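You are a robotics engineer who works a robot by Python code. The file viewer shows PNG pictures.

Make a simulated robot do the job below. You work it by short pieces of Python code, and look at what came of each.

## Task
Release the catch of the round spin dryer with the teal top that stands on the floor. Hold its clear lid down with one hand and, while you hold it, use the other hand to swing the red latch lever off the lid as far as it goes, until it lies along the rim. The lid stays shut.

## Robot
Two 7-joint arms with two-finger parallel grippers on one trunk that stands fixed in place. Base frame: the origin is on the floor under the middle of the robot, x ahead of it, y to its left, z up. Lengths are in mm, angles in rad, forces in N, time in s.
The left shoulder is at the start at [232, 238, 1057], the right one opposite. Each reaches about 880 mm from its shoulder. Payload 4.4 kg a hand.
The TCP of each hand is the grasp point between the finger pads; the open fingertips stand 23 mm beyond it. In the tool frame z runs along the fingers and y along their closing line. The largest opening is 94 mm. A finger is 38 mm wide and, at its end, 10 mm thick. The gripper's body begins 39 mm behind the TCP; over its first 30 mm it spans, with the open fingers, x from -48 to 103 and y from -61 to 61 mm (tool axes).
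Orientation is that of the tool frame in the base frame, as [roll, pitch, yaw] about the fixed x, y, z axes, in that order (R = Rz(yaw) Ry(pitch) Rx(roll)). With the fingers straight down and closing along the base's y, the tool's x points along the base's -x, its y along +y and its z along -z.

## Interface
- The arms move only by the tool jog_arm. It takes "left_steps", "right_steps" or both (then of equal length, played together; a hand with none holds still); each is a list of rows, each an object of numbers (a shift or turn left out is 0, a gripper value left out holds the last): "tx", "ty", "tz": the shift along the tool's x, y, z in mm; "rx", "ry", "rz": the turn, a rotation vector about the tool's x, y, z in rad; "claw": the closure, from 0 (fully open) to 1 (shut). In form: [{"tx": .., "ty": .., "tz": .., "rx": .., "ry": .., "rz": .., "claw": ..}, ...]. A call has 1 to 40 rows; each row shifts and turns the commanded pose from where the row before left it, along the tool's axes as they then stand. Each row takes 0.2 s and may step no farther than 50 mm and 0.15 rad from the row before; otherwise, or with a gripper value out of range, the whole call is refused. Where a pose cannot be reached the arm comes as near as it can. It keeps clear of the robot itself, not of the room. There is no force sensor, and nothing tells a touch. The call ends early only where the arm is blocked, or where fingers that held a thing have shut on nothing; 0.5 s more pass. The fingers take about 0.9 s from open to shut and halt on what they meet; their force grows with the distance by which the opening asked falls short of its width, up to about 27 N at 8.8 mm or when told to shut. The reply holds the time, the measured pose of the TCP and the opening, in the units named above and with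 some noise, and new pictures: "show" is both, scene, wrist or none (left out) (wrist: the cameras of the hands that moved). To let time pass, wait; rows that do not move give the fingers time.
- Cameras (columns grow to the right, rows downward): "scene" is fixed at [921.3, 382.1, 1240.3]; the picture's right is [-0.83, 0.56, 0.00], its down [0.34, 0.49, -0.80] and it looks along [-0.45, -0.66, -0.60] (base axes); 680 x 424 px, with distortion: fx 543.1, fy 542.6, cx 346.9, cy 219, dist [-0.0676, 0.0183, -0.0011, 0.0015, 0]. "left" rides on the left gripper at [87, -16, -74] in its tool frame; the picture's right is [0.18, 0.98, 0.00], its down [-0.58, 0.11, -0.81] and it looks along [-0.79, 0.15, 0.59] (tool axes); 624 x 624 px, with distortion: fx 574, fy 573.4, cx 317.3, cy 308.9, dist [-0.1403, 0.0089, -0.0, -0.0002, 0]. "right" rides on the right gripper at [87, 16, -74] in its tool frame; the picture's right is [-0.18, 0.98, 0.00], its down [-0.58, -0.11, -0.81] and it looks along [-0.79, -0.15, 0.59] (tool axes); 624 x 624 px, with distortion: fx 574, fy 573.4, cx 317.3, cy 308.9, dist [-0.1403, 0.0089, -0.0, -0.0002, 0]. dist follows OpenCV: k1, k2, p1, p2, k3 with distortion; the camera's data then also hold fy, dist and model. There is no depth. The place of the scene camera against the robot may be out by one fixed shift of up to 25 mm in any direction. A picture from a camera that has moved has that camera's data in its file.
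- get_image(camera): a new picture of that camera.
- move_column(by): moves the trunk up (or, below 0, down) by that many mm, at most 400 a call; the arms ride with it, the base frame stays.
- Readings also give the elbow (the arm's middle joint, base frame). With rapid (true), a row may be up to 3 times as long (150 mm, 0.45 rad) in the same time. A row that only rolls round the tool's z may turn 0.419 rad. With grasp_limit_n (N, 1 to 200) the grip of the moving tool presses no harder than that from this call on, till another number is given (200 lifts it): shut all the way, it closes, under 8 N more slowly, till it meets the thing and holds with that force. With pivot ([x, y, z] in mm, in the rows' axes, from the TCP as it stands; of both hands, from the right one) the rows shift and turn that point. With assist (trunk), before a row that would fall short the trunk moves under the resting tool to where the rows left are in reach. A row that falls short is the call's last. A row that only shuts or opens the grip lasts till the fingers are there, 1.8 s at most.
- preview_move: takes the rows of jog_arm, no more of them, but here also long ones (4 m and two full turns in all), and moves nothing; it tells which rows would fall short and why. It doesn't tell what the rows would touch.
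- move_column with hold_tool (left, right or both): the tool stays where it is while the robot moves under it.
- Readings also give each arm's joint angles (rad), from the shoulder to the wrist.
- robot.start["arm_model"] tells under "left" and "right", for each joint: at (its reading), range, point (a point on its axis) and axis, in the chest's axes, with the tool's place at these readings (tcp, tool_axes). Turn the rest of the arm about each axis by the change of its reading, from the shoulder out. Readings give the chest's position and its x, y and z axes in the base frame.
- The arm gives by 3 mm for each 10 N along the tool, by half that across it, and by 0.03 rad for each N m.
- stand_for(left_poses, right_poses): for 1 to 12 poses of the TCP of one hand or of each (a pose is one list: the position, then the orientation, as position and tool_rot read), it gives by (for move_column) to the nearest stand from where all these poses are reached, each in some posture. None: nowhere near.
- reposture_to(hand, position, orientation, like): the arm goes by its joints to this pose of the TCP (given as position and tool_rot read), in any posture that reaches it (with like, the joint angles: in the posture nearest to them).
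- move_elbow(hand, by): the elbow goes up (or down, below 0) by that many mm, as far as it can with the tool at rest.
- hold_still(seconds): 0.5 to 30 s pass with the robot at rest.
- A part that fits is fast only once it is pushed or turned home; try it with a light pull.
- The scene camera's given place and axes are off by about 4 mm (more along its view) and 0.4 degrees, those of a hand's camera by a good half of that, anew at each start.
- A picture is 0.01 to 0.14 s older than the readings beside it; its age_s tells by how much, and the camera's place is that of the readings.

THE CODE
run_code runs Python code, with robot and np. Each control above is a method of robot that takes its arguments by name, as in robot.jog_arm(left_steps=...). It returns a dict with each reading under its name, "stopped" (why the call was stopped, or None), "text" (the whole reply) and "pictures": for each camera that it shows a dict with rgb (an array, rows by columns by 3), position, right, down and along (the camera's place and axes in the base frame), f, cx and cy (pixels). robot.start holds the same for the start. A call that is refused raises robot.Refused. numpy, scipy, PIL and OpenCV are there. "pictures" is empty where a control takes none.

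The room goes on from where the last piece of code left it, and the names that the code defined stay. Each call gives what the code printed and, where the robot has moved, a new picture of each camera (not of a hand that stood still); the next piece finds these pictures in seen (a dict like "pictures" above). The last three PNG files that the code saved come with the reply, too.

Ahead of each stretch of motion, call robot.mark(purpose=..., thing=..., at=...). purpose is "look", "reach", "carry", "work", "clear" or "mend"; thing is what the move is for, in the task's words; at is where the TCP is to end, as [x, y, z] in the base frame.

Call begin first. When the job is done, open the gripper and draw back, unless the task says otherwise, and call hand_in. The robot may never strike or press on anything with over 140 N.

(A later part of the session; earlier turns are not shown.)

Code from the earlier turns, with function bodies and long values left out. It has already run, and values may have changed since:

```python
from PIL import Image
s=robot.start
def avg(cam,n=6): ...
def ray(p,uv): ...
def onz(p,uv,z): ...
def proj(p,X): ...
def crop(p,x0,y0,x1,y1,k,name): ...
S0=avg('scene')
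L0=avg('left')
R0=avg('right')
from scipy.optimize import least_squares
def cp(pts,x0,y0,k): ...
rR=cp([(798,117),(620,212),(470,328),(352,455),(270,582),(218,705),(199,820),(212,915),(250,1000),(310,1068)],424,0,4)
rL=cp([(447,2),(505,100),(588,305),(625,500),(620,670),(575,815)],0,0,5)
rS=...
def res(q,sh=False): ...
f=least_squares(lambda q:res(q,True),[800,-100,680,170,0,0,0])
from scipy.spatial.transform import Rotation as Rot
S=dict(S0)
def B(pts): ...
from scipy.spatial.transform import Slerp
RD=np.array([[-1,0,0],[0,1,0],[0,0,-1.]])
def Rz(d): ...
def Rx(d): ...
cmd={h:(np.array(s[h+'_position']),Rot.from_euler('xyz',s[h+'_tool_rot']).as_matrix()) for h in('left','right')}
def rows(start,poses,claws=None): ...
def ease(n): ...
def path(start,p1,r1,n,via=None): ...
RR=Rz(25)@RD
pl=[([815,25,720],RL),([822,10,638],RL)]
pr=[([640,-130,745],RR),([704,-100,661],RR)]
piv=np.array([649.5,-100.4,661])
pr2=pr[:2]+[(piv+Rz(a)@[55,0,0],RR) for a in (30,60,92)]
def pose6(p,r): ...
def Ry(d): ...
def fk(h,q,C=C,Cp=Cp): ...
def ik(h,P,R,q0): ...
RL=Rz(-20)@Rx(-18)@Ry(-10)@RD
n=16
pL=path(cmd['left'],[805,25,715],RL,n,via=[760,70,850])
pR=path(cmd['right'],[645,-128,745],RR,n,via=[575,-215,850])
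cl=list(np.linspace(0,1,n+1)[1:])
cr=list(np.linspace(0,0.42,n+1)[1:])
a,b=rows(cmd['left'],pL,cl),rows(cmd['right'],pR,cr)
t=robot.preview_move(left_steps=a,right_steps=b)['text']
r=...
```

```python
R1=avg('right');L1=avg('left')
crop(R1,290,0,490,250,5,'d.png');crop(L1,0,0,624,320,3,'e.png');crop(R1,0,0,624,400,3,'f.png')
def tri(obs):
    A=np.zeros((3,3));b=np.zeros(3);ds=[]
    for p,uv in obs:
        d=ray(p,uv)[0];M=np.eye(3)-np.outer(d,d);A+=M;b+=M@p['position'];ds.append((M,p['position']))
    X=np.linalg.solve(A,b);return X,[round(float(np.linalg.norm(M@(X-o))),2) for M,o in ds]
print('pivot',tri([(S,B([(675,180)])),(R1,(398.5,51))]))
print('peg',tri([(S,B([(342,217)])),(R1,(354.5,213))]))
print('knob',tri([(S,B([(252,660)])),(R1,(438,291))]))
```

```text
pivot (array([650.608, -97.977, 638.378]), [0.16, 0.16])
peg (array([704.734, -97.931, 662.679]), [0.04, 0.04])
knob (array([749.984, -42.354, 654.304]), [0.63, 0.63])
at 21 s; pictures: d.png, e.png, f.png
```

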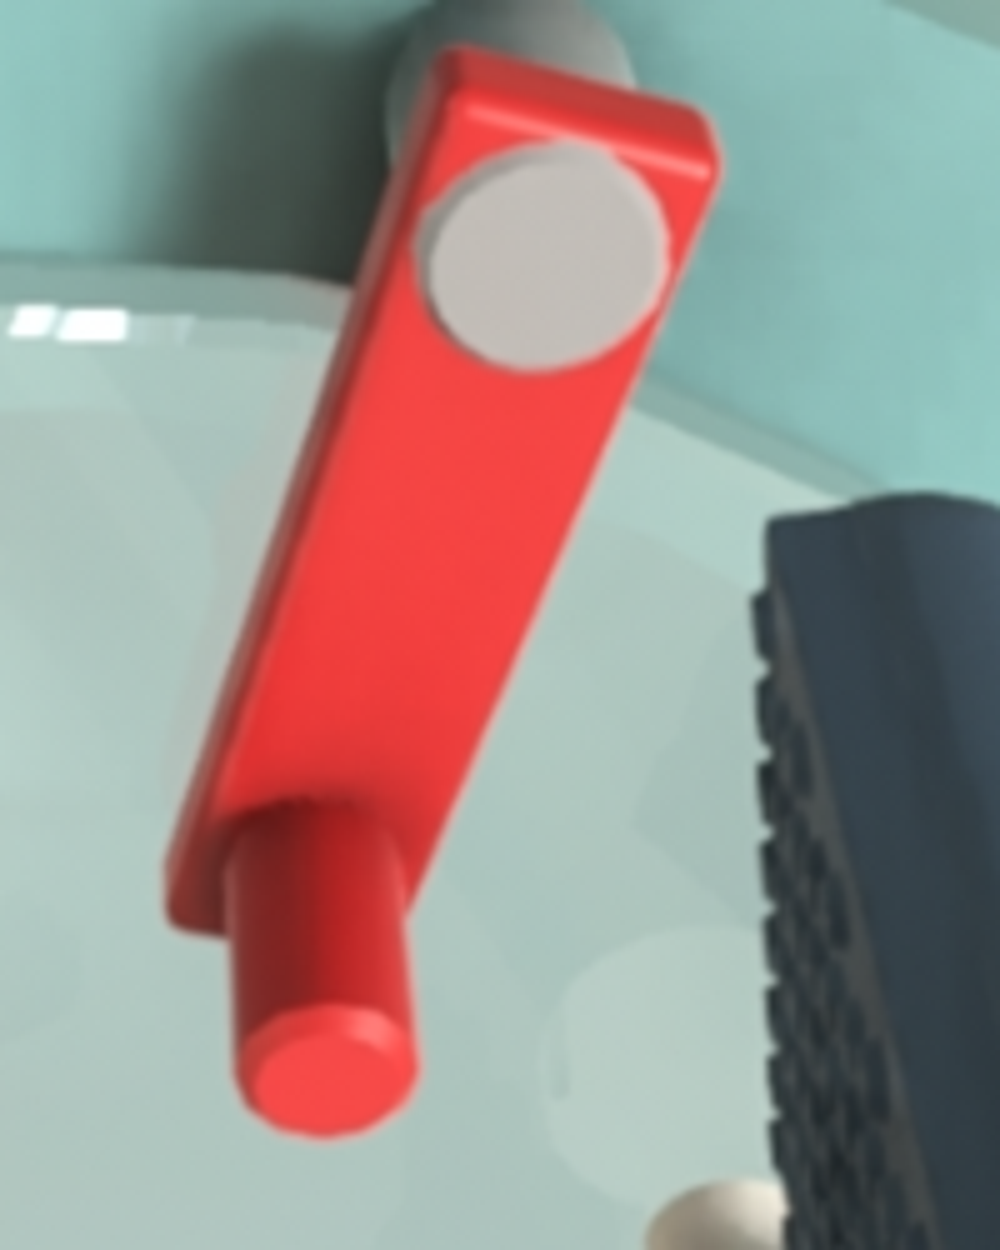

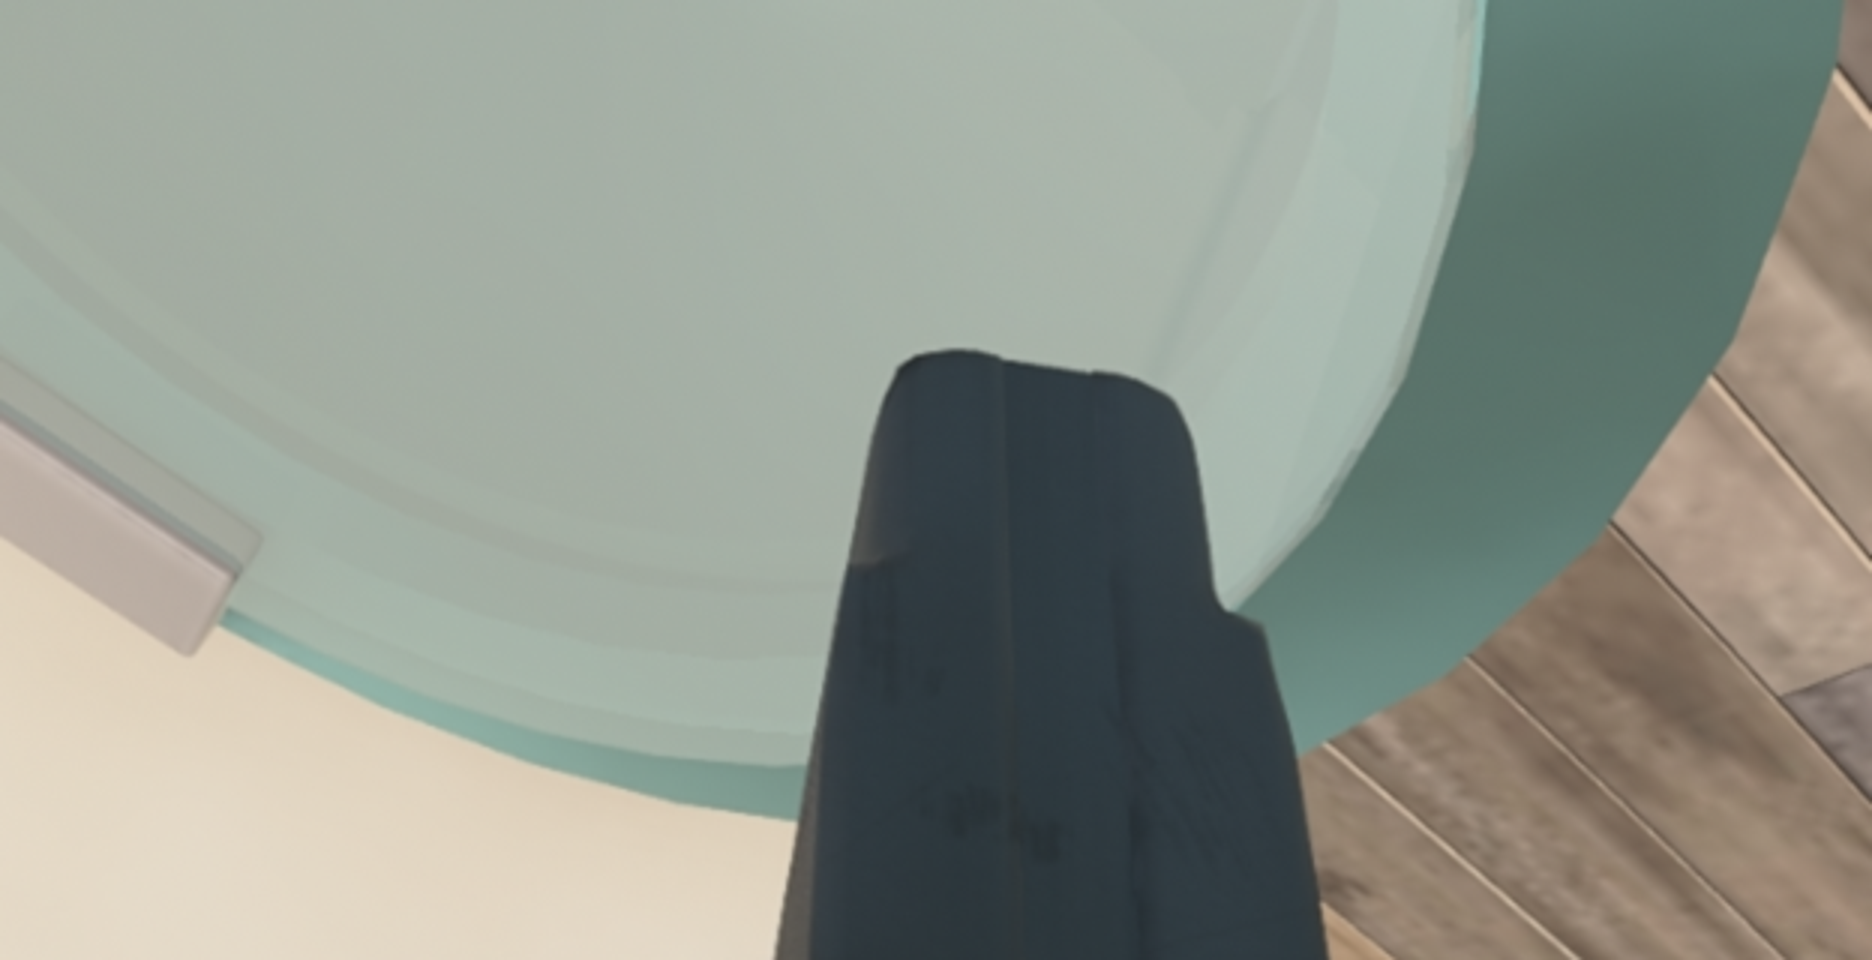

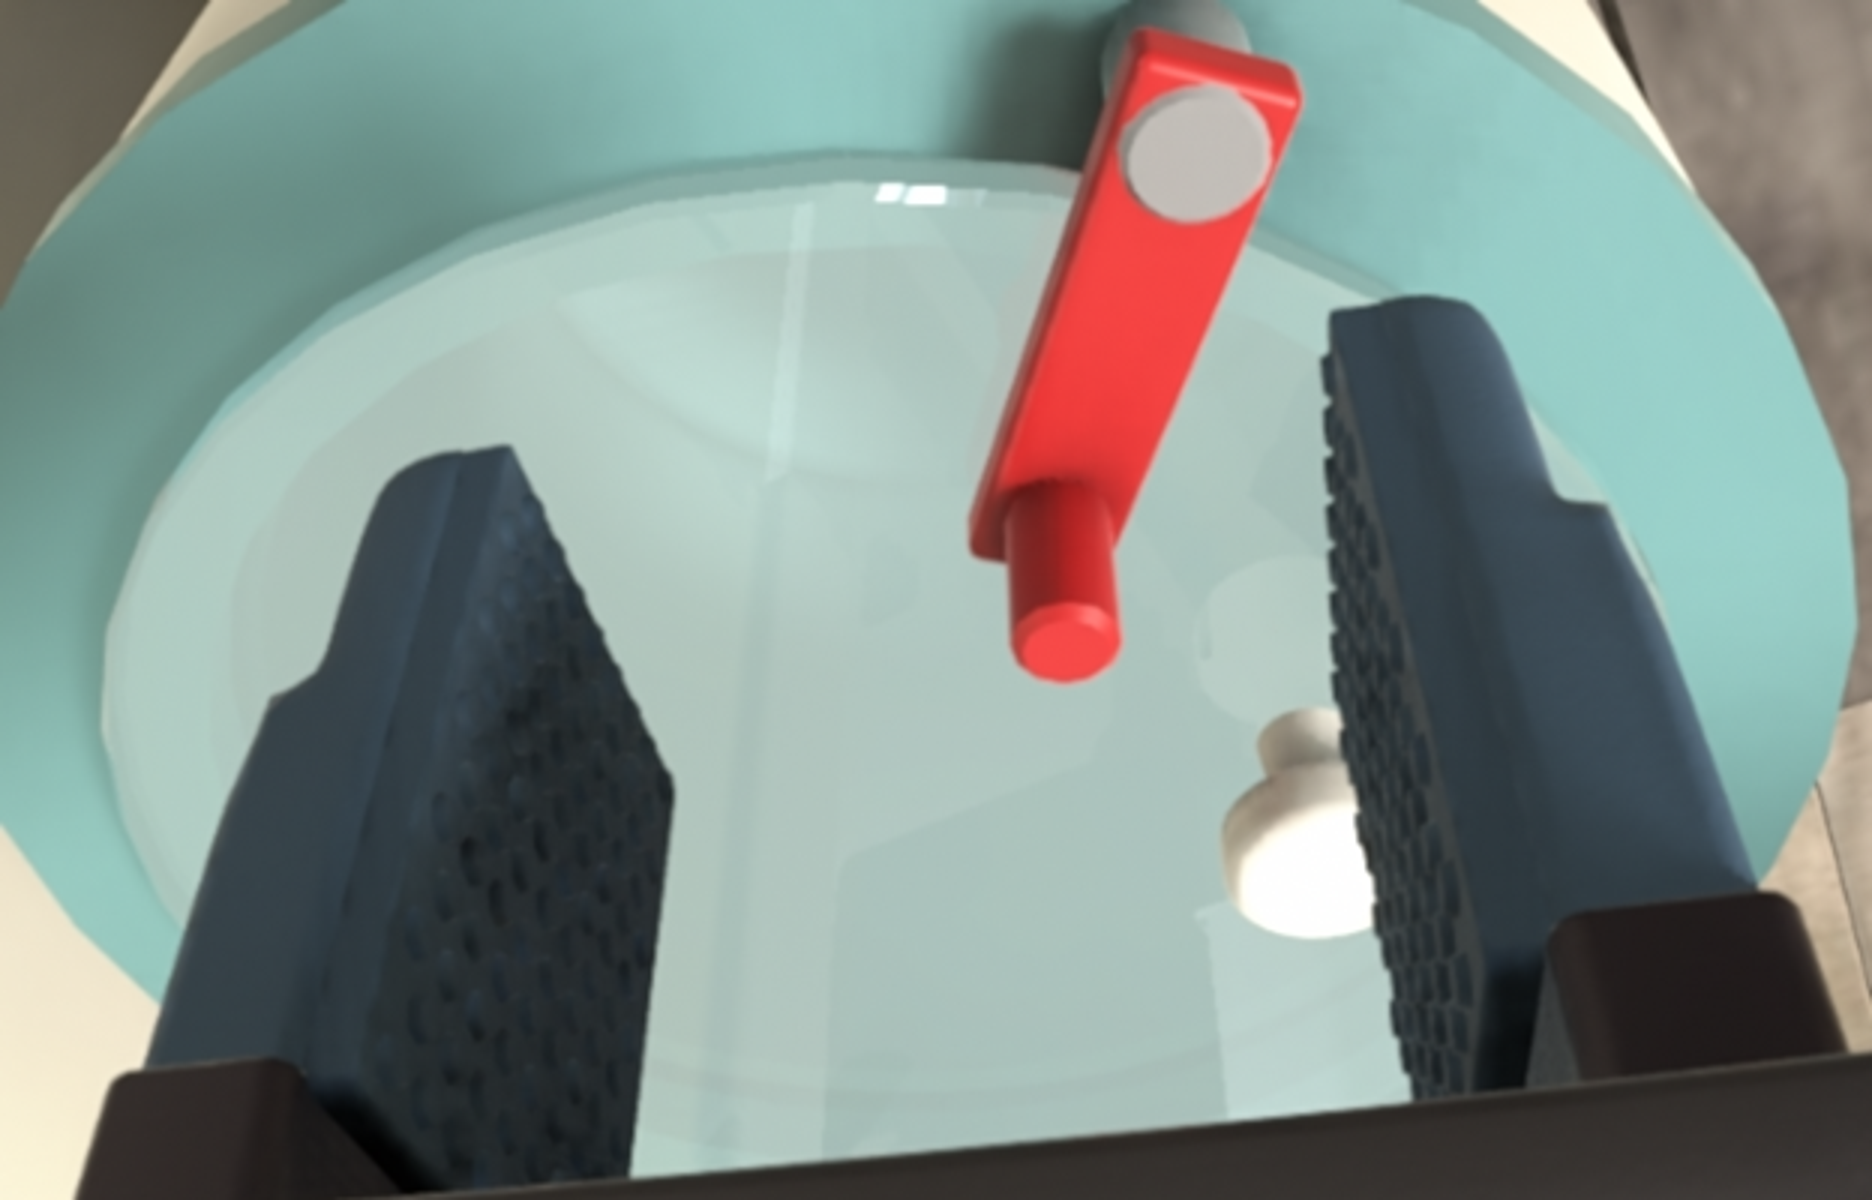

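```python
rR1=cp([(345,2),(180,100),(25,265),(1410,2),(1610,120),(1770,290),(1845,480),(1857,630),(1830,765),(1770,870),(5,830),(75,925),(155,1000)],0,0,3)
rL1=cp([(1838,60),(1735,340),(1600,540),(1445,680),(1305,752),(790,820),(675,802),(530,763),(380,705)],0,0,3)
lR1=cp([(1060,198),(830,181),(660,203),(490,252),(340,322),(225,410),(150,515),(108,630),(102,725),(125,830),(175,920),(1260,236),(1370,295),(1600,485)],0,0,3)
lL1=cp([(1478,10),(1470,150),(1405,375),(1322,520),(1240,605),(780,766),(650,755),(520,727),(380,680),(240,612)],0,0,3)
lS=cp([(215,660),(222,590),(255,815),(360,358),(460,285),(600,215),(800,172),(950,190),(1080,243),(1215,395),(1238,520),(1228,620),(1170,745)],70,260,5)
def res2(q):
    o=[];SS=dict(S0);SS['position']=S0['position']+q[4:7]
    for p,uv in((R0,rR),(L0,rL),(SS,rS),(R1,rR1),(L1,rL1)):
        X=onz(p,uv,q[2]); o+=list(np.hypot(X[:,0]-q[0],X[:,1]-q[1])-q[3])
    for p,uv in((SS,lS),(R1,lR1),(L1,lL1)):
        X=onz(p,uv,q[7]); o+=list(np.hypot(X[:,0]-q[0],X[:,1]-q[1])-q[8])
    return np.array(o)
f2=least_squares(res2,[*f.x,624,140]);print(f2.x,f2.fun.round(1))
S['position']=S0['position']+f2.x[4:7]
D=lambda pts:cp(pts,290,0,5)
print('pivot',tri([(S,B([(675,178)])),(R1,D([(547,261)]))]))
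print('peg',tri([(S,B([(342,214)])),(R1,D([(326,1083)]))]))
print('peg base front',[(z,onz(R1,D([(315,797)]),z)) for z in(632,635,638)])
print('peg width',np.diff(onz(R1,D([(235,1070),(419,1065)]),661),axis=0))
print('hinge corner',tri([(S,cp([(163,512)],70,260,5)),(L1,cp([(188,656)],0,0,3)),(R0,cp([(493,1168)],424,0,4))]))
print([ (x,y,(RL@[x,y,23]).round(1)) for x in(-19,19) for y in(-10,10)])
```

```text
[805.357 -98.705 614.663 172.541   2.802  14.902  -6.827 625.897 139.772] [ 1.8  2.1  2.   1.7  1.1  1.1  1.   0.  -0.9 -2.  -0.7 -0.3 -0.5 -0.9
 -1.2 -1.9  0.2 -0.  -0.2  0.5  0.3  0.1  0.4  1.8  1.6  1.2  0.4 -1.3
 -1.5 -1.2 -0.4 -2.1 -1.7 -1.7 -1.4 -0.4  0.3 -0.4  0.1  1.3  0.4  0.5
  1.2  1.1  0.9  0.6  0.5  0.5 -0.8 -1.5 -0.8 -0.4 -0.2  0.2  0.1  0.7
 -1.  -2.8 -1.7  1.2 -0.1 -0.1 -0.4 -0.8  0.9  2.  -0.7 -0.5 -1.  -1.2
 -0.7 -0.3 -0.7 -0.7 -0.4  0.2  0.3  1.3  0.1  0.3  1.1  1.3  0.8  0.5
 -0.2 -0.4 -0.   0.5  1.3  0.6]
pivot (array([649.871, -98.599, 640.874]), [0.48, 0.48])
peg (array([704.168, -98.444, 665.393]), [0.44, 0.44])
peg base front [(632, array([[703.775, -97.738, 632.   ]])), (635, array([[701.483, -98.548, 635.   ]])), (638, array([[699.19 , -99.359, 638.   ]]))]
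peg width [[-4.004 13.38   0.   ]]
hinge corner (array([ 937.795, -191.374,  628.093]), [1.22, 1.44, 1.82])
[(-19, -10, array([ 16. , -22.3, -15.3])), (-19, 10, array([ 22.5,  -4.4, -21.5])), (19, -10, array([-19.8, -11.4, -21.6])), (19, 10, array([-13.3,   6.4, -27.8]))]
at 21 s; pictures: none, as the robot has not moved
```

```python
def campose(h,n=6):
    return np.mean([robot.get_image(camera=h)['pictures'][h]['position'] for i in range(n)],0)
offL=L1['position']-cmd['left'][0]
pL=path(cmd['left'],[815,5,645.5],RL,9,via=[815,5,675])
robot.mark(purpose='work',thing='hold the clear lid down',at=[815,5,646])
r=robot.jog_arm(left_steps=rows(cmd['left'],pL));print(r['text']);cmd['left']=pL[-1]
print('cam offset change',campose('left')-cmd['left'][0]-offL)
R2=avg('right');crop(R2,0,0,624,400,3,'g.png')
```

```text
clock: 22.8
left_position: [815.6, 5.6, 653.2]
left_tool_rot: [-2.82, 0.165, 2.85]
left_finger_gap: 0.0
left_joint angles: [1.585, 0.532, -0.979, 1.066, -1.897, 1.14, -2.714]
left_elbow: [552.0, 288.2, 867.2]
right_position: [644.7, -127.2, 744.2]
right_tool_rot: [-3.141, -0.002, -2.709]
right_finger_gap: 53.9
right_joint angles: [1.389, 0.922, -0.883, 1.951, -2.033, 1.681, -2.367]
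right_elbow: [497.6, -441.5, 882.5]
left joints allow a turn about the tool's z of: [0.175, -6.109]
trunk travel left (down, up): [-75.0, 314.0]
chest position: [185.2, 0.1, 1065.2]
chest axes: [[0.8018, 0.0, -0.5976], [0.0, 1.0, -0.0001], [0.5976, 0.0, 0.8018]]
cam offset change [1.6   1.4   5.467]
at 24 s; pictures: scene, left, g.png
```

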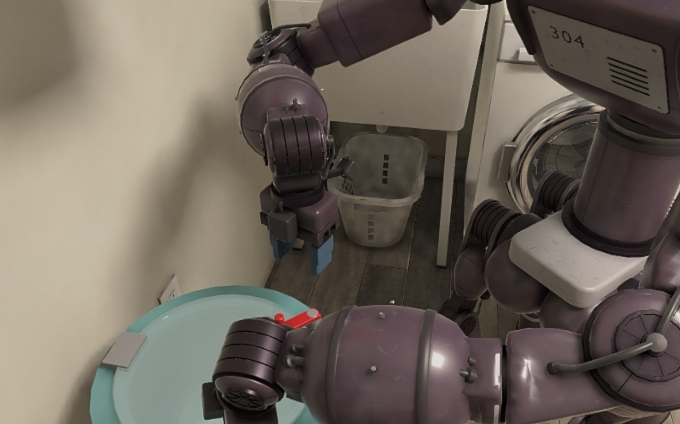

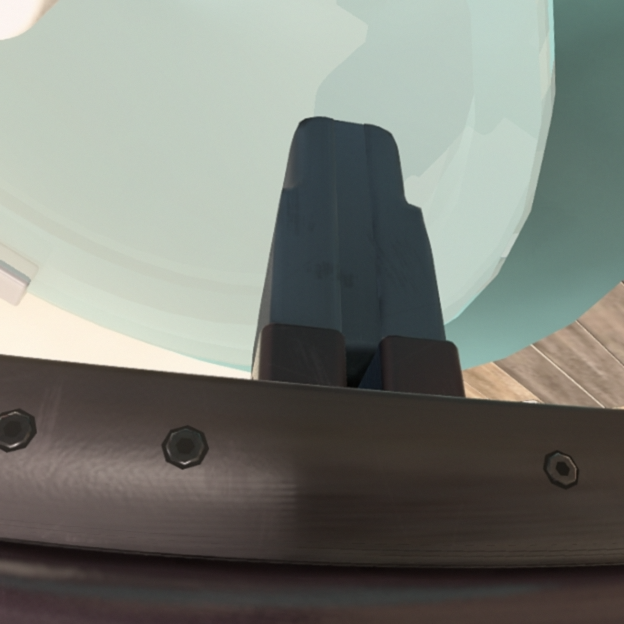

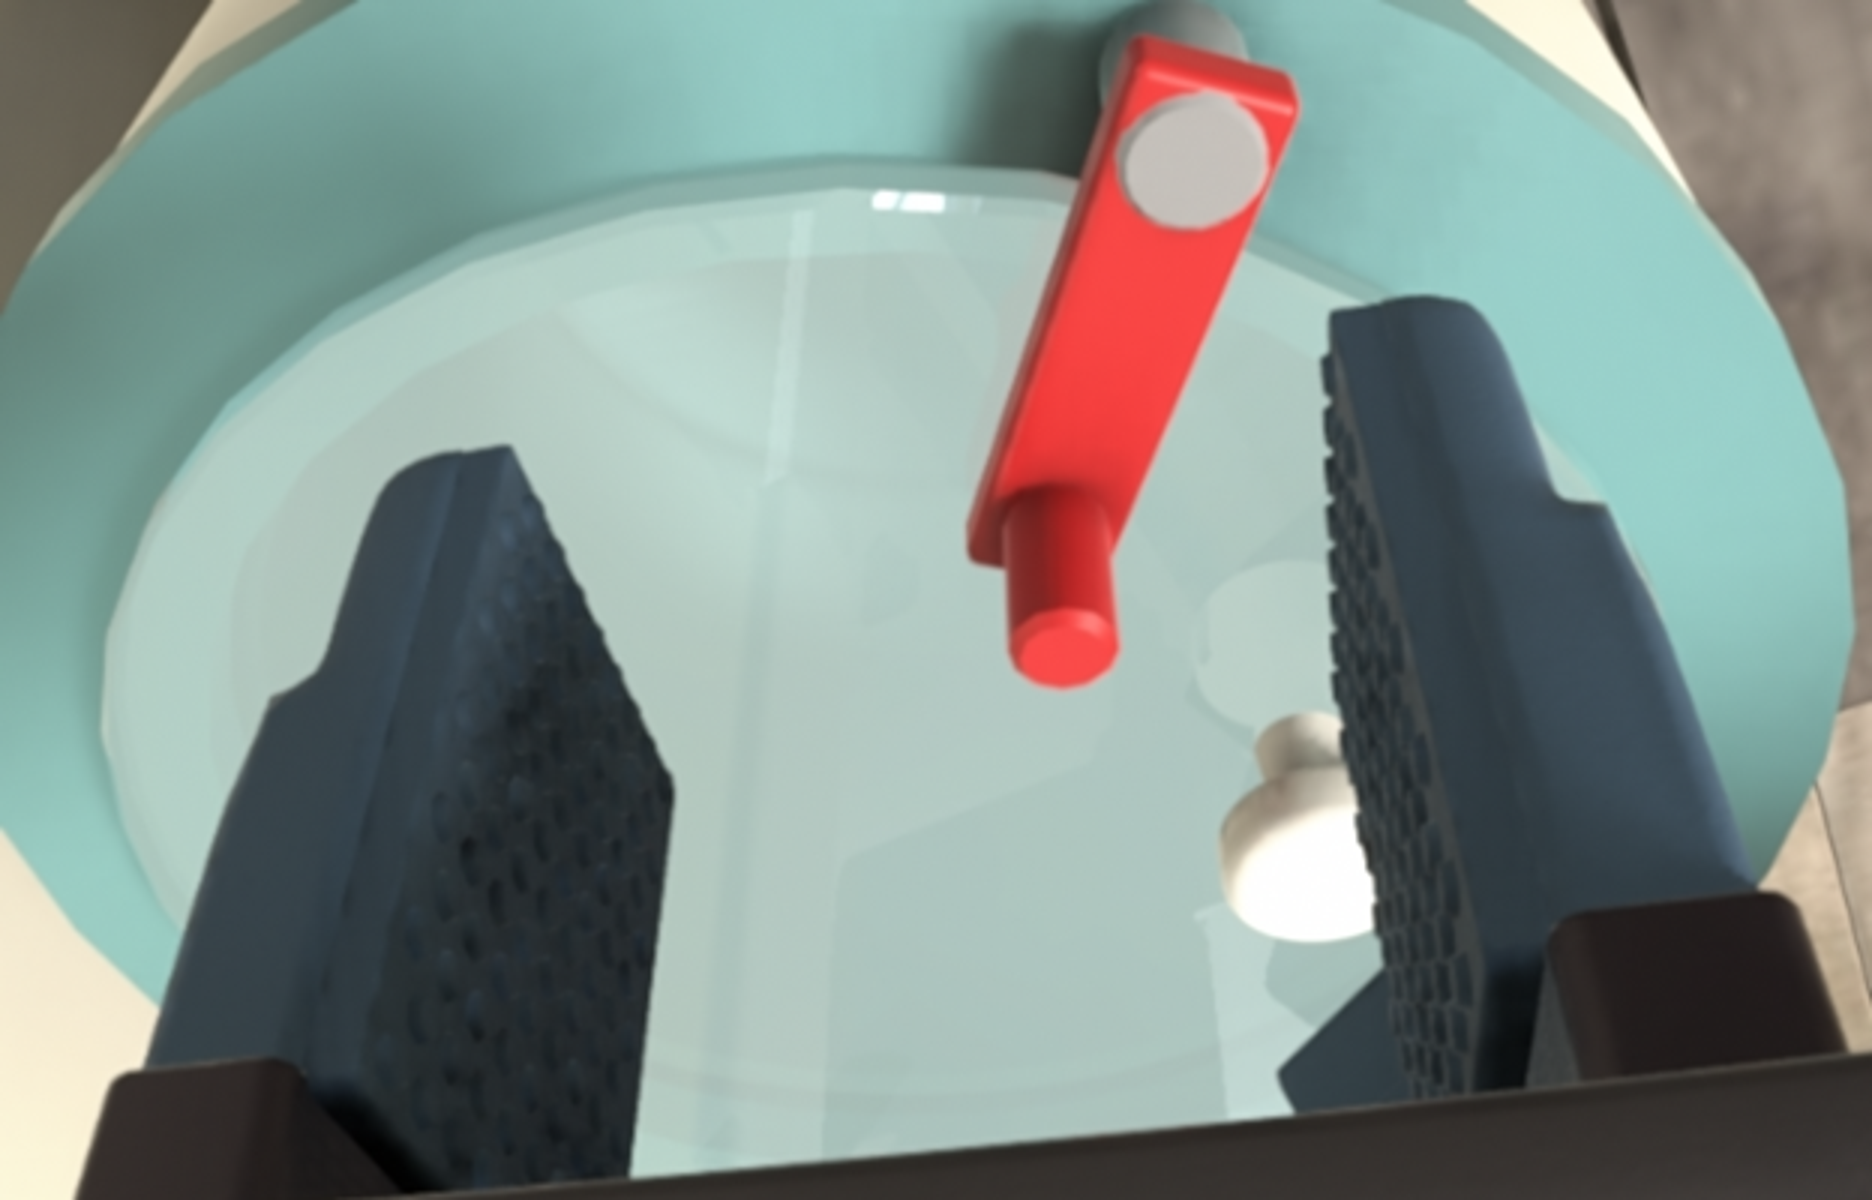

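```python
G=np.array([704.3,-98.3,667.])
pR=path(cmd['right'],G,RR,9,via=[704,-98.5,738])
b=rows(cmd['right'],pR,list(np.linspace(0.45,0.58,9)))
t=robot.preview_move(right_steps=b)['text'];print(t)
if 'every row' in t:
    robot.mark(purpose='reach',thing='red latch lever',at=G.tolist())
    r=robot.jog_arm(right_steps=b);print(r['text']);cmd['right']=pR[-1]
    R3=avg('right');print(proj(R3,[[704.2,-98.4,665.4],[704.2,-98.4,639]]))
```

```text
every row is in reach
clock: 28.0
left_position: [815.7, 5.6, 653.2]
left_tool_rot: [-2.82, 0.165, 2.85]
left_finger_gap: 0.0
left_joint angles: [1.587, 0.534, -0.979, 1.07, -1.897, 1.141, -2.712]
left_elbow: [553.1, 288.9, 866.3]
right_position: [704.8, -98.5, 667.0]
right_tool_rot: [-3.139, -0.004, -2.709]
right_finger_gap: 41.2
right_joint angles: [1.422, 0.757, -0.96, 1.607, -2.129, 1.548, -2.517]
right_elbow: [514.9, -385.4, 854.8]
right joints allow a turn about the tool's z of: [5.934, -0.524]
trunk travel left (down, up): [-75.0, 314.0]
chest position: [185.6, 0.1, 1064.7]
chest axes: [[0.8007, -0.0001, -0.599], [0.0, 1.0, -0.0001], [0.599, 0.0001, 0.8007]]
[[323.269 265.594]
 [322.888 178.99 ]]
at 29 s; pictures: scene, right
```

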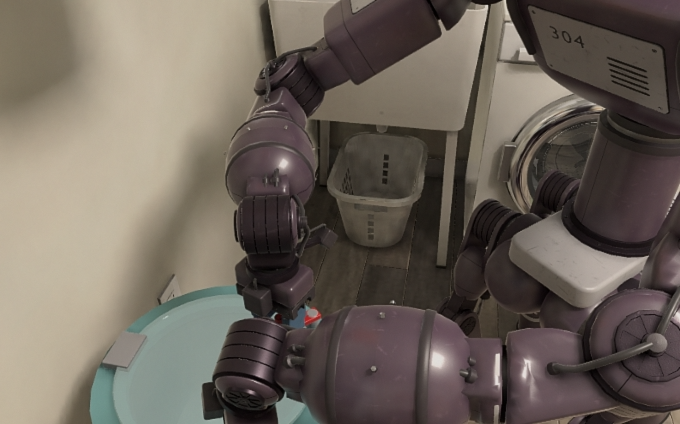

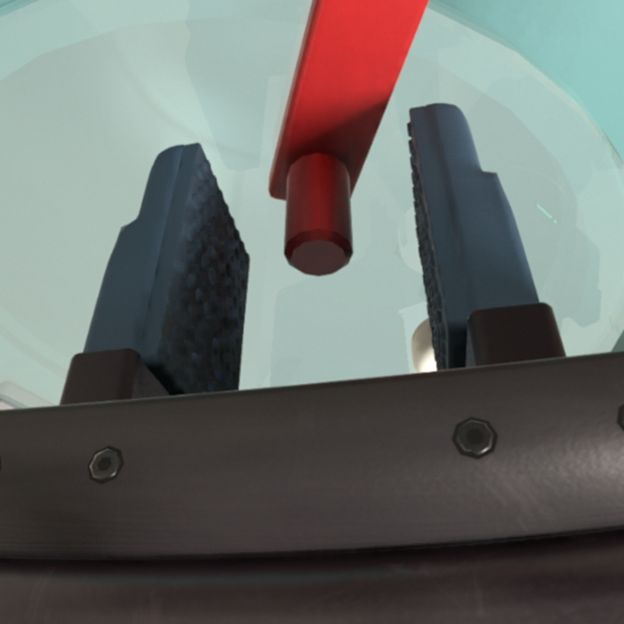

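```python
print('peg R1,R3',tri([(R1,D([(326,1083)])),(R3,(319,257.5))]))
print('peg all',tri([(R1,D([(326,1083)])),(R3,(319,257.5)),(S,B([(342,214)]))]))
P=np.array(r['right_position']);Rm=Rot.from_euler('xyz',r['right_tool_rot']).as_matrix()
print(proj(R3,[P+Rm@[x,y,23] for x,y in((19,-20.6),(19,20.6),(-19,-20.6))]),'seen (199,143) (410,109) (249,257)')
for z in(636,638,640):print(onz(R1,D([(547,261)]),z),onz(R1,D([(326,1083)]),z+24.5),onz(R3,(319,257.5),z+24.5))
```

```text
peg R1,R3 (array([705.23 , -98.342, 663.119]), [0.89, 0.89])
peg all (array([703.894, -98.965, 664.686]), [0.97, 0.9, 0.5])
[[207.315 142.861]
 [406.93  111.404]
 [255.966 260.508]] seen (199,143) (410,109) (249,257)
[[651.89  -96.951 636.   ]] [[708.302 -96.599 660.5  ]] [[707.393 -98.484 660.5  ]]
[[650.896 -97.512 638.   ]] [[706.441 -97.251 662.5  ]] [[705.199 -99.038 662.5  ]]
[[649.902 -98.073 640.   ]] [[704.58  -97.903 664.5  ]] [[703.005 -99.591 664.5  ]]
at 29 s; pictures: none, as the robot has not moved
```

```python
piv=np.array([650.1,-98.0,667.])
def arc(angs): return [(piv+Rz(a)@(G-piv),Rz(a)@RR) for a in angs]
robot.mark(purpose='work',thing='red latch lever',at=arc([-90])[0][0].round(0).tolist())
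r0=robot.jog_arm(right_steps=[{'claw':1.0}],grasp_limit_n=14);print(r0['right_position'],r0['right_finger_gap'],r0['stopped'])
R4=robot.get_image(camera='right')['pictures']['right']
if 9<r0['right_finger_gap']<17:
    pR=arc([-1.5,-3.2,-5])
    r=robot.jog_arm(right_steps=rows(cmd['right'],pR));cmd['right']=pR[-1];print(r['text']);print('aim',pR[-1][0])
    R5=robot.get_image(camera='right')['pictures']['right']
    Image.fromarray(np.hstack([R4['rgb'][:400],R5['rgb'][:400]])).save('h.png')
```

```text
[704.8, -98.5, 667.3] 12.8 None
clock: 31.7
left_position: [815.7, 5.6, 653.2]
left_tool_rot: [-2.82, 0.165, 2.85]
left_finger_gap: 0.0
left_joint angles: [1.587, 0.534, -0.979, 1.07, -1.897, 1.141, -2.712]
left_elbow: [553.1, 288.9, 866.3]
right_position: [705.3, -102.7, 667.2]
right_tool_rot: [3.141, 0.002, -2.797]
right_finger_gap: 12.8
right_joint angles: [1.41, 0.764, -0.946, 1.616, -2.135, 1.55, -2.438]
right_elbow: [509.7, -388.4, 852.8]
right joints allow a turn about the tool's z of: [5.934, -0.698]
trunk travel left (down, up): [-75.0, 314.0]
chest position: [185.7, 0.1, 1064.7]
chest axes: [[0.8007, 0.0, -0.599], [0.0, 1.0, -0.0001], [0.599, 0.0001, 0.8007]]
aim [ 704.068 -103.023  667.   ]
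at 32 s; pictures: scene, right, h.png
```

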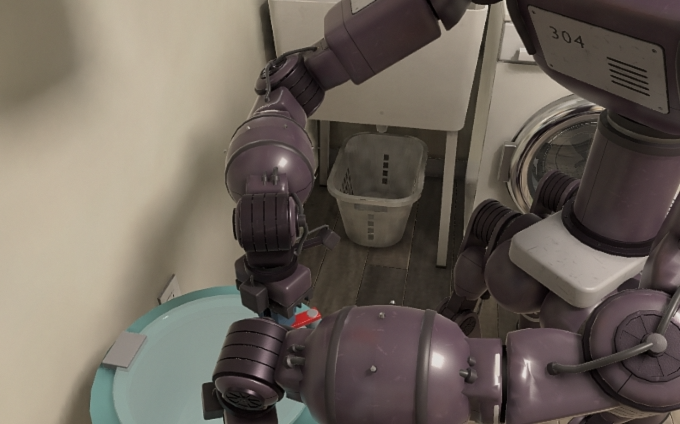

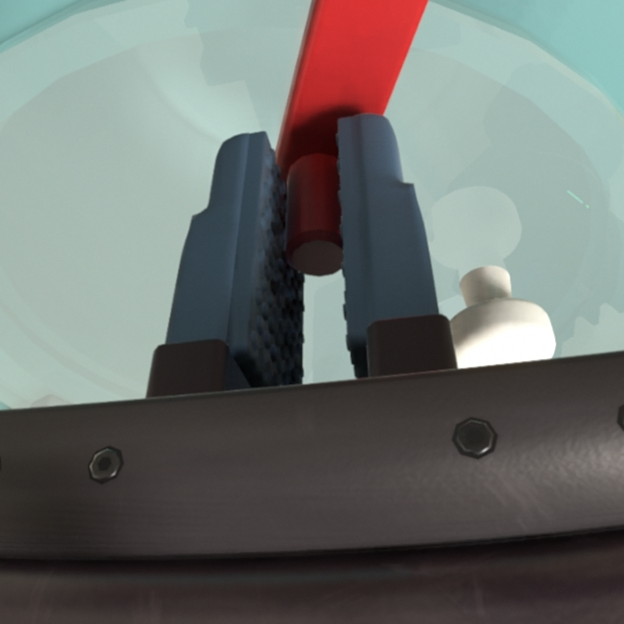

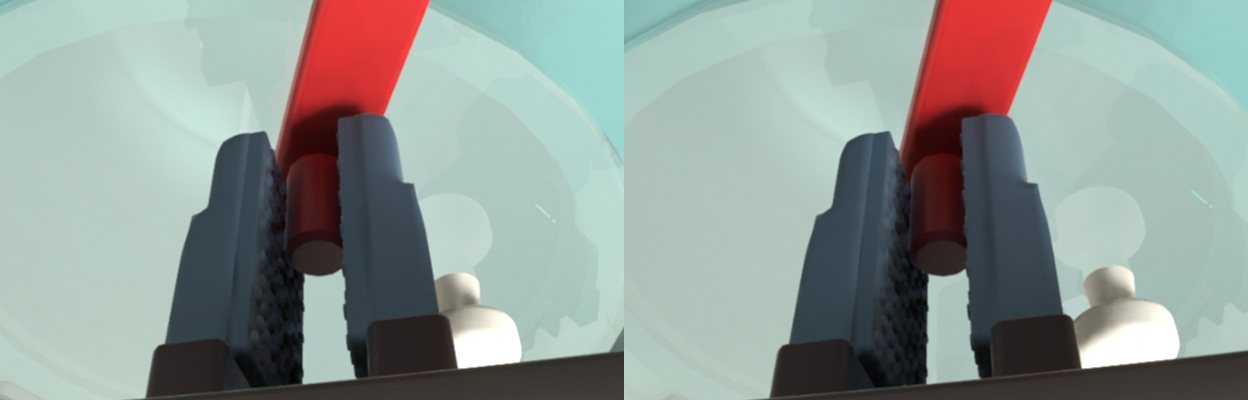

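```python
pR=arc(-5-85*ease(18))
b=rows(cmd['right'],pR)
t=robot.preview_move(right_steps=b)['text'];print(t)
if 'every row' in t:
    r=robot.jog_arm(right_steps=b);cmd['right']=pR[-1];print(r['text']);print('aim',pR[-1][0],Rot.from_matrix(pR[-1][1]).as_euler('xyz'))
```

```text
every row is in reach
clock: 37.8
left_position: [815.8, 5.5, 653.2]
left_tool_rot: [-2.82, 0.165, 2.85]
left_finger_gap: 0.0
left_joint angles: [1.585, 0.534, -0.979, 1.068, -1.897, 1.141, -2.712]
left_elbow: [553.1, 288.9, 866.3]
right_position: [650.0, -152.9, 668.1]
right_tool_rot: [-3.14, 0.006, 2.0]
right_finger_gap: 12.8
right_joint angles: [1.122, 0.764, -0.654, 1.834, -2.302, 1.724, -1.037]
right_elbow: [436.2, -420.7, 798.1]
right joints allow a turn about the tool's z of: [4.363, -2.094]
trunk travel left (down, up): [-75.0, 314.0]
chest position: [185.7, 0.0, 1064.8]
chest axes: [[0.8009, 0.0, -0.5988], [0.0, 1.0, 0.0], [0.5988, 0.0, 0.8009]]
aim [ 649.8 -152.2  667. ] [3.142 0.    2.007]
at 38 s; pictures: scene, right
```

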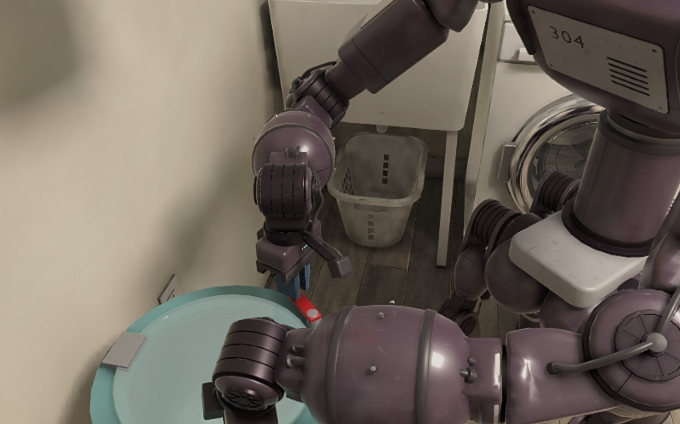

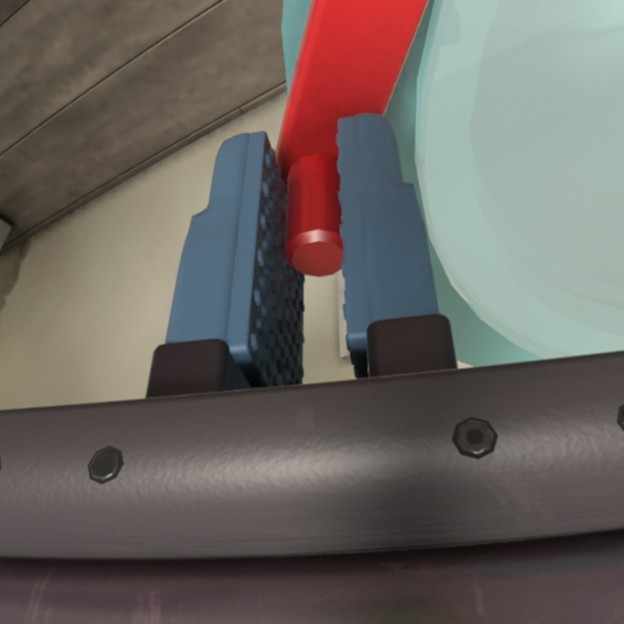

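```python
def lever_edges(p):
    im=p['rgb'].astype(float);m=(im[...,0]>1.6*im[...,1])&(im[...,0]>60)
    return [(int(np.where(m[y])[0].min()),int(np.where(m[y])[0].max())) for y in(5,50,100)]
Ra=robot.get_image(camera='right')['pictures']['right'];Sa=avg('scene',3)
print(lever_edges(R4),lever_edges(Ra))
pR=arc([-91.3,-92.7,-94])
r=robot.jog_arm(right_steps=rows(cmd['right'],pR));cmd['right']=pR[-1];print(r['text']);print('aim',pR[-1][0],Rot.from_matrix(pR[-1][1]).as_euler('xyz'))
Rb=robot.get_image(camera='right')['pictures']['right'];Sb=avg('scene',3);print(lever_edges(Rb))
Image.fromarray(np.hstack([Sa['rgb'][265:335,265:335],Sb['rgb'][265:335,265:335]])).resize((1400,700),Image.BICUBIC).save('i.png')
```

```text
[(315, 427), (303, 409), (290, 389)] [(312, 425), (300, 407), (288, 388)]
clock: 38.5
left_position: [815.8, 5.5, 653.1]
left_tool_rot: [-2.82, 0.162, 2.851]
left_finger_gap: 0.0
left_joint angles: [1.585, 0.534, -0.979, 1.068, -1.895, 1.143, -2.712]
left_elbow: [551.1, 289.6, 868.2]
right_position: [649.6, -152.6, 668.1]
right_tool_rot: [3.141, 0.01, 1.941]
right_finger_gap: 12.8
right_joint angles: [1.108, 0.747, -0.632, 1.836, -2.323, 1.742, -0.988]
right_elbow: [430.4, -414.5, 794.2]
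right joints allow a turn about the tool's z of: [4.363, -2.269]
trunk travel left (down, up): [-75.0, 314.0]
chest position: [185.9, 0.6, 1064.9]
chest axes: [[0.8009, 0.0, -0.5988], [0.0, 1.0, 0.0], [0.5988, 0.0001, 0.8009]]
aim [ 646.02  -152.047  667.   ] [3.142 0.    1.937]
[(302, 414), (294, 399), (285, 383)]
at 39 s; pictures: scene, right, i.png
```

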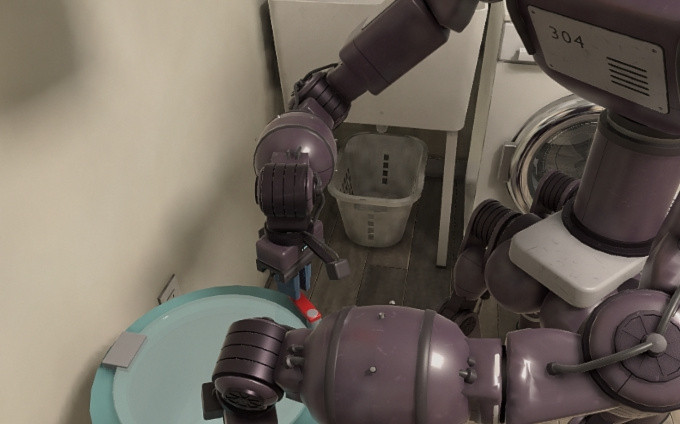

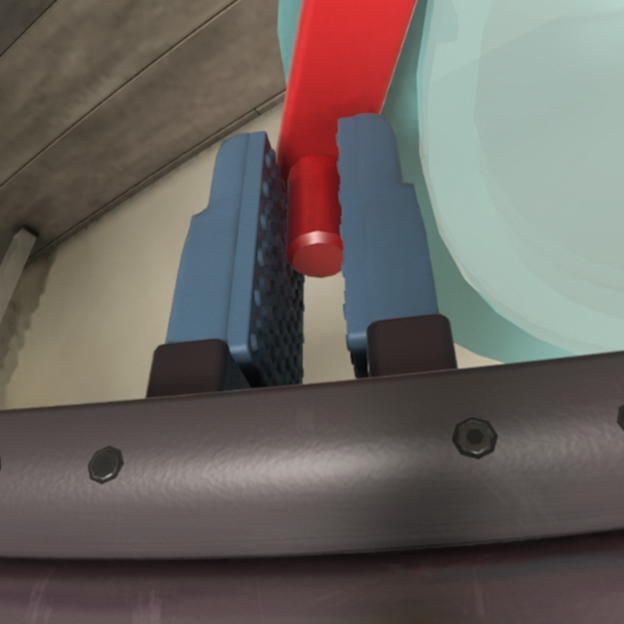

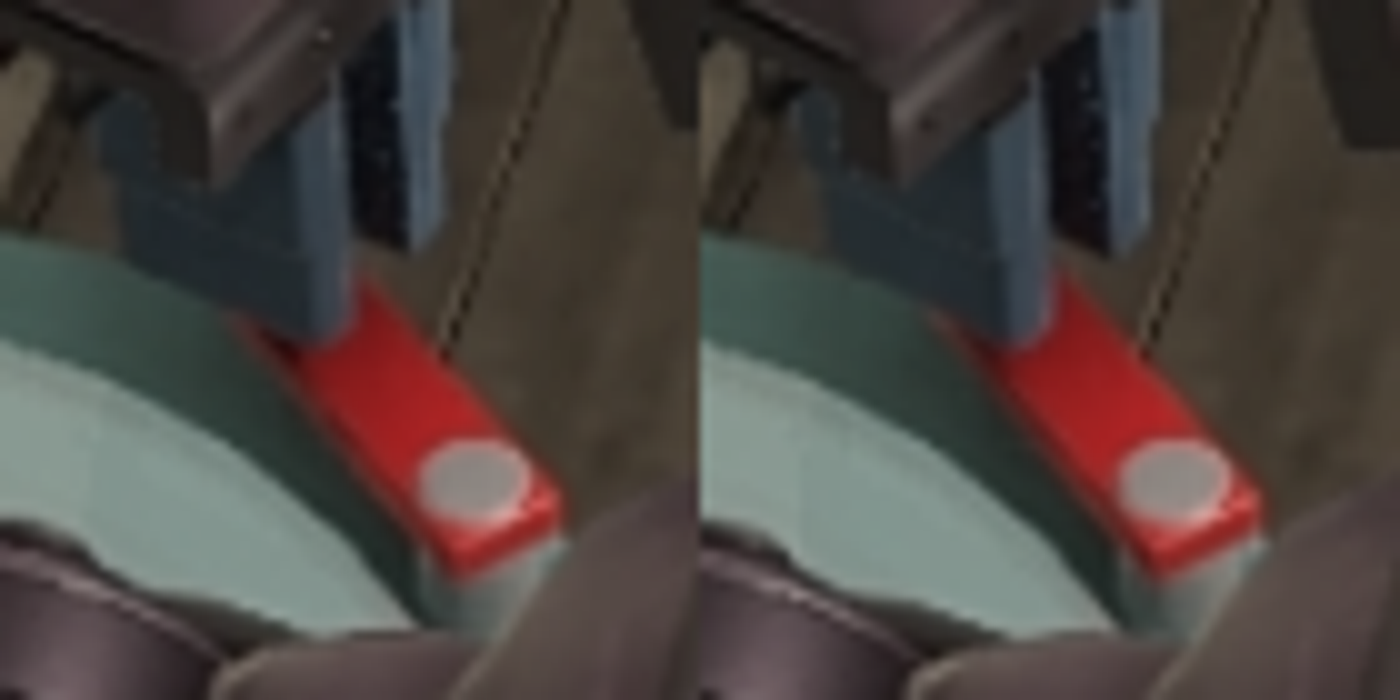

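```python
Rr=cmd['right'][1]
endR=[622,-150,775];endL=[785,45,760]
robot.mark(purpose='clear',thing='red latch lever',at=endR)
r=robot.jog_arm(right_steps=[{'claw':0.55}]);print(r['right_finger_gap'],r['right_position'],r['stopped'])
if r['right_finger_gap']>32:
    pR=path(cmd['right'],endR,Rr,9,via=[647,-152,745]);pR+= [pR[-1]]*3
    pL=[cmd['left']]*3+path(cmd['left'],endL,RL,9,via=[815,6,715])
    cr=[None,None,0.45,0.35,0.25,0.15,0.05,0,0,0,0,0]
    cl=[None]*6+[0.85,0.65,0.45,0.25,0.05,0]
    a,b=rows(cmd['left'],pL,cl),rows(cmd['right'],pR,cr)
    t=robot.preview_move(left_steps=a,right_steps=b)['text'];print(t)
    if 'every row' in t:
        robot.mark(purpose='clear',thing='red latch lever and clear lid',at=endR)
        r=robot.jog_arm(left_steps=a,right_steps=b);print(r['text']);cmd['left']=pL[-1];cmd['right']=pR[-1]
```

```text
42.1 [647.0, -151.2, 667.4] None
every row is in reach
clock: 42.8
left_position: [785.0, 45.8, 761.2]
left_tool_rot: [-2.822, 0.165, 2.847]
left_finger_gap: 93.6
left_joint angles: [1.593, 0.756, -0.902, 1.466, -1.857, 1.319, -2.529]
left_elbow: [550.7, 365.6, 903.9]
right_position: [624.3, -149.3, 775.6]
right_tool_rot: [3.137, 0.0, 1.94]
right_finger_gap: 93.8
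right_joint angles: [1.339, 0.979, -0.78, 2.077, -2.0, 1.754, -0.71]
right_elbow: [481.5, -462.2, 886.5]
left joints allow a turn about the tool's z of: [0.524, -6.109]
right joints allow a turn about the tool's z of: [3.84, -2.443]
trunk travel left (down, up): [-75.0, 314.0]
chest position: [187.9, 1.3, 1064.6]
chest axes: [[0.7994, 0.0001, -0.6008], [0.0, 1.0, 0.0001], [0.6008, 0.0, 0.7994]]
at 43 s; pictures: scene, right, left
```

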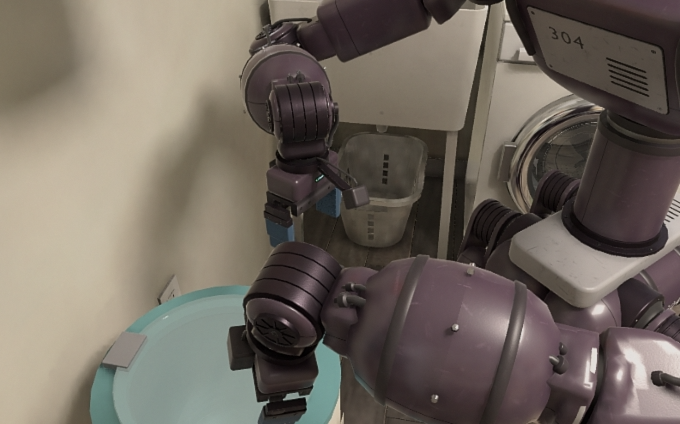

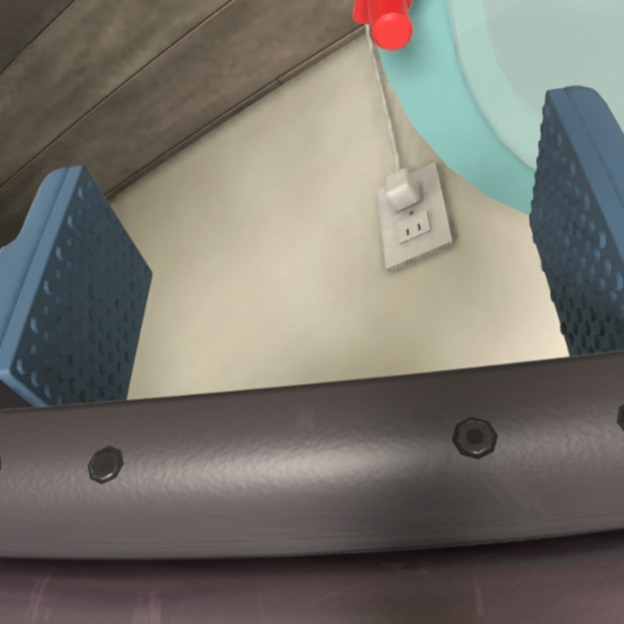

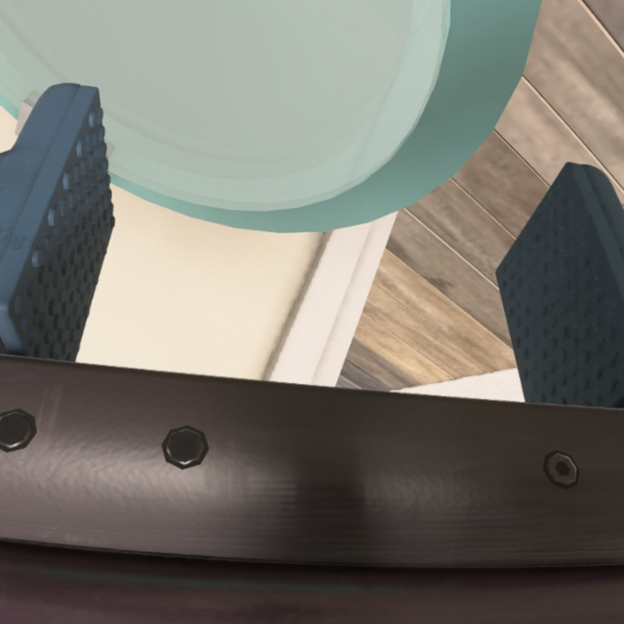

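```python
Re=avg('right',4);Se=avg('scene',4)
X=onz(Re,(393.5,32),664)[0];print(X,np.degrees(np.arctan2(X[1]-piv[1],X[0]-piv[0])))
Image.fromarray(np.vstack([S0['rgb'][270:424,70:370],Se['rgb'][270:424,70:370]])).resize((1200,1232),Image.BICUBIC).save('j.png')
crop(Re,320,0,624,220,3,'k.png')
```

```text
[ 651.44  -151.173  664.   ] -88.55680771135134
at 43 s; pictures: j.png, k.png
```

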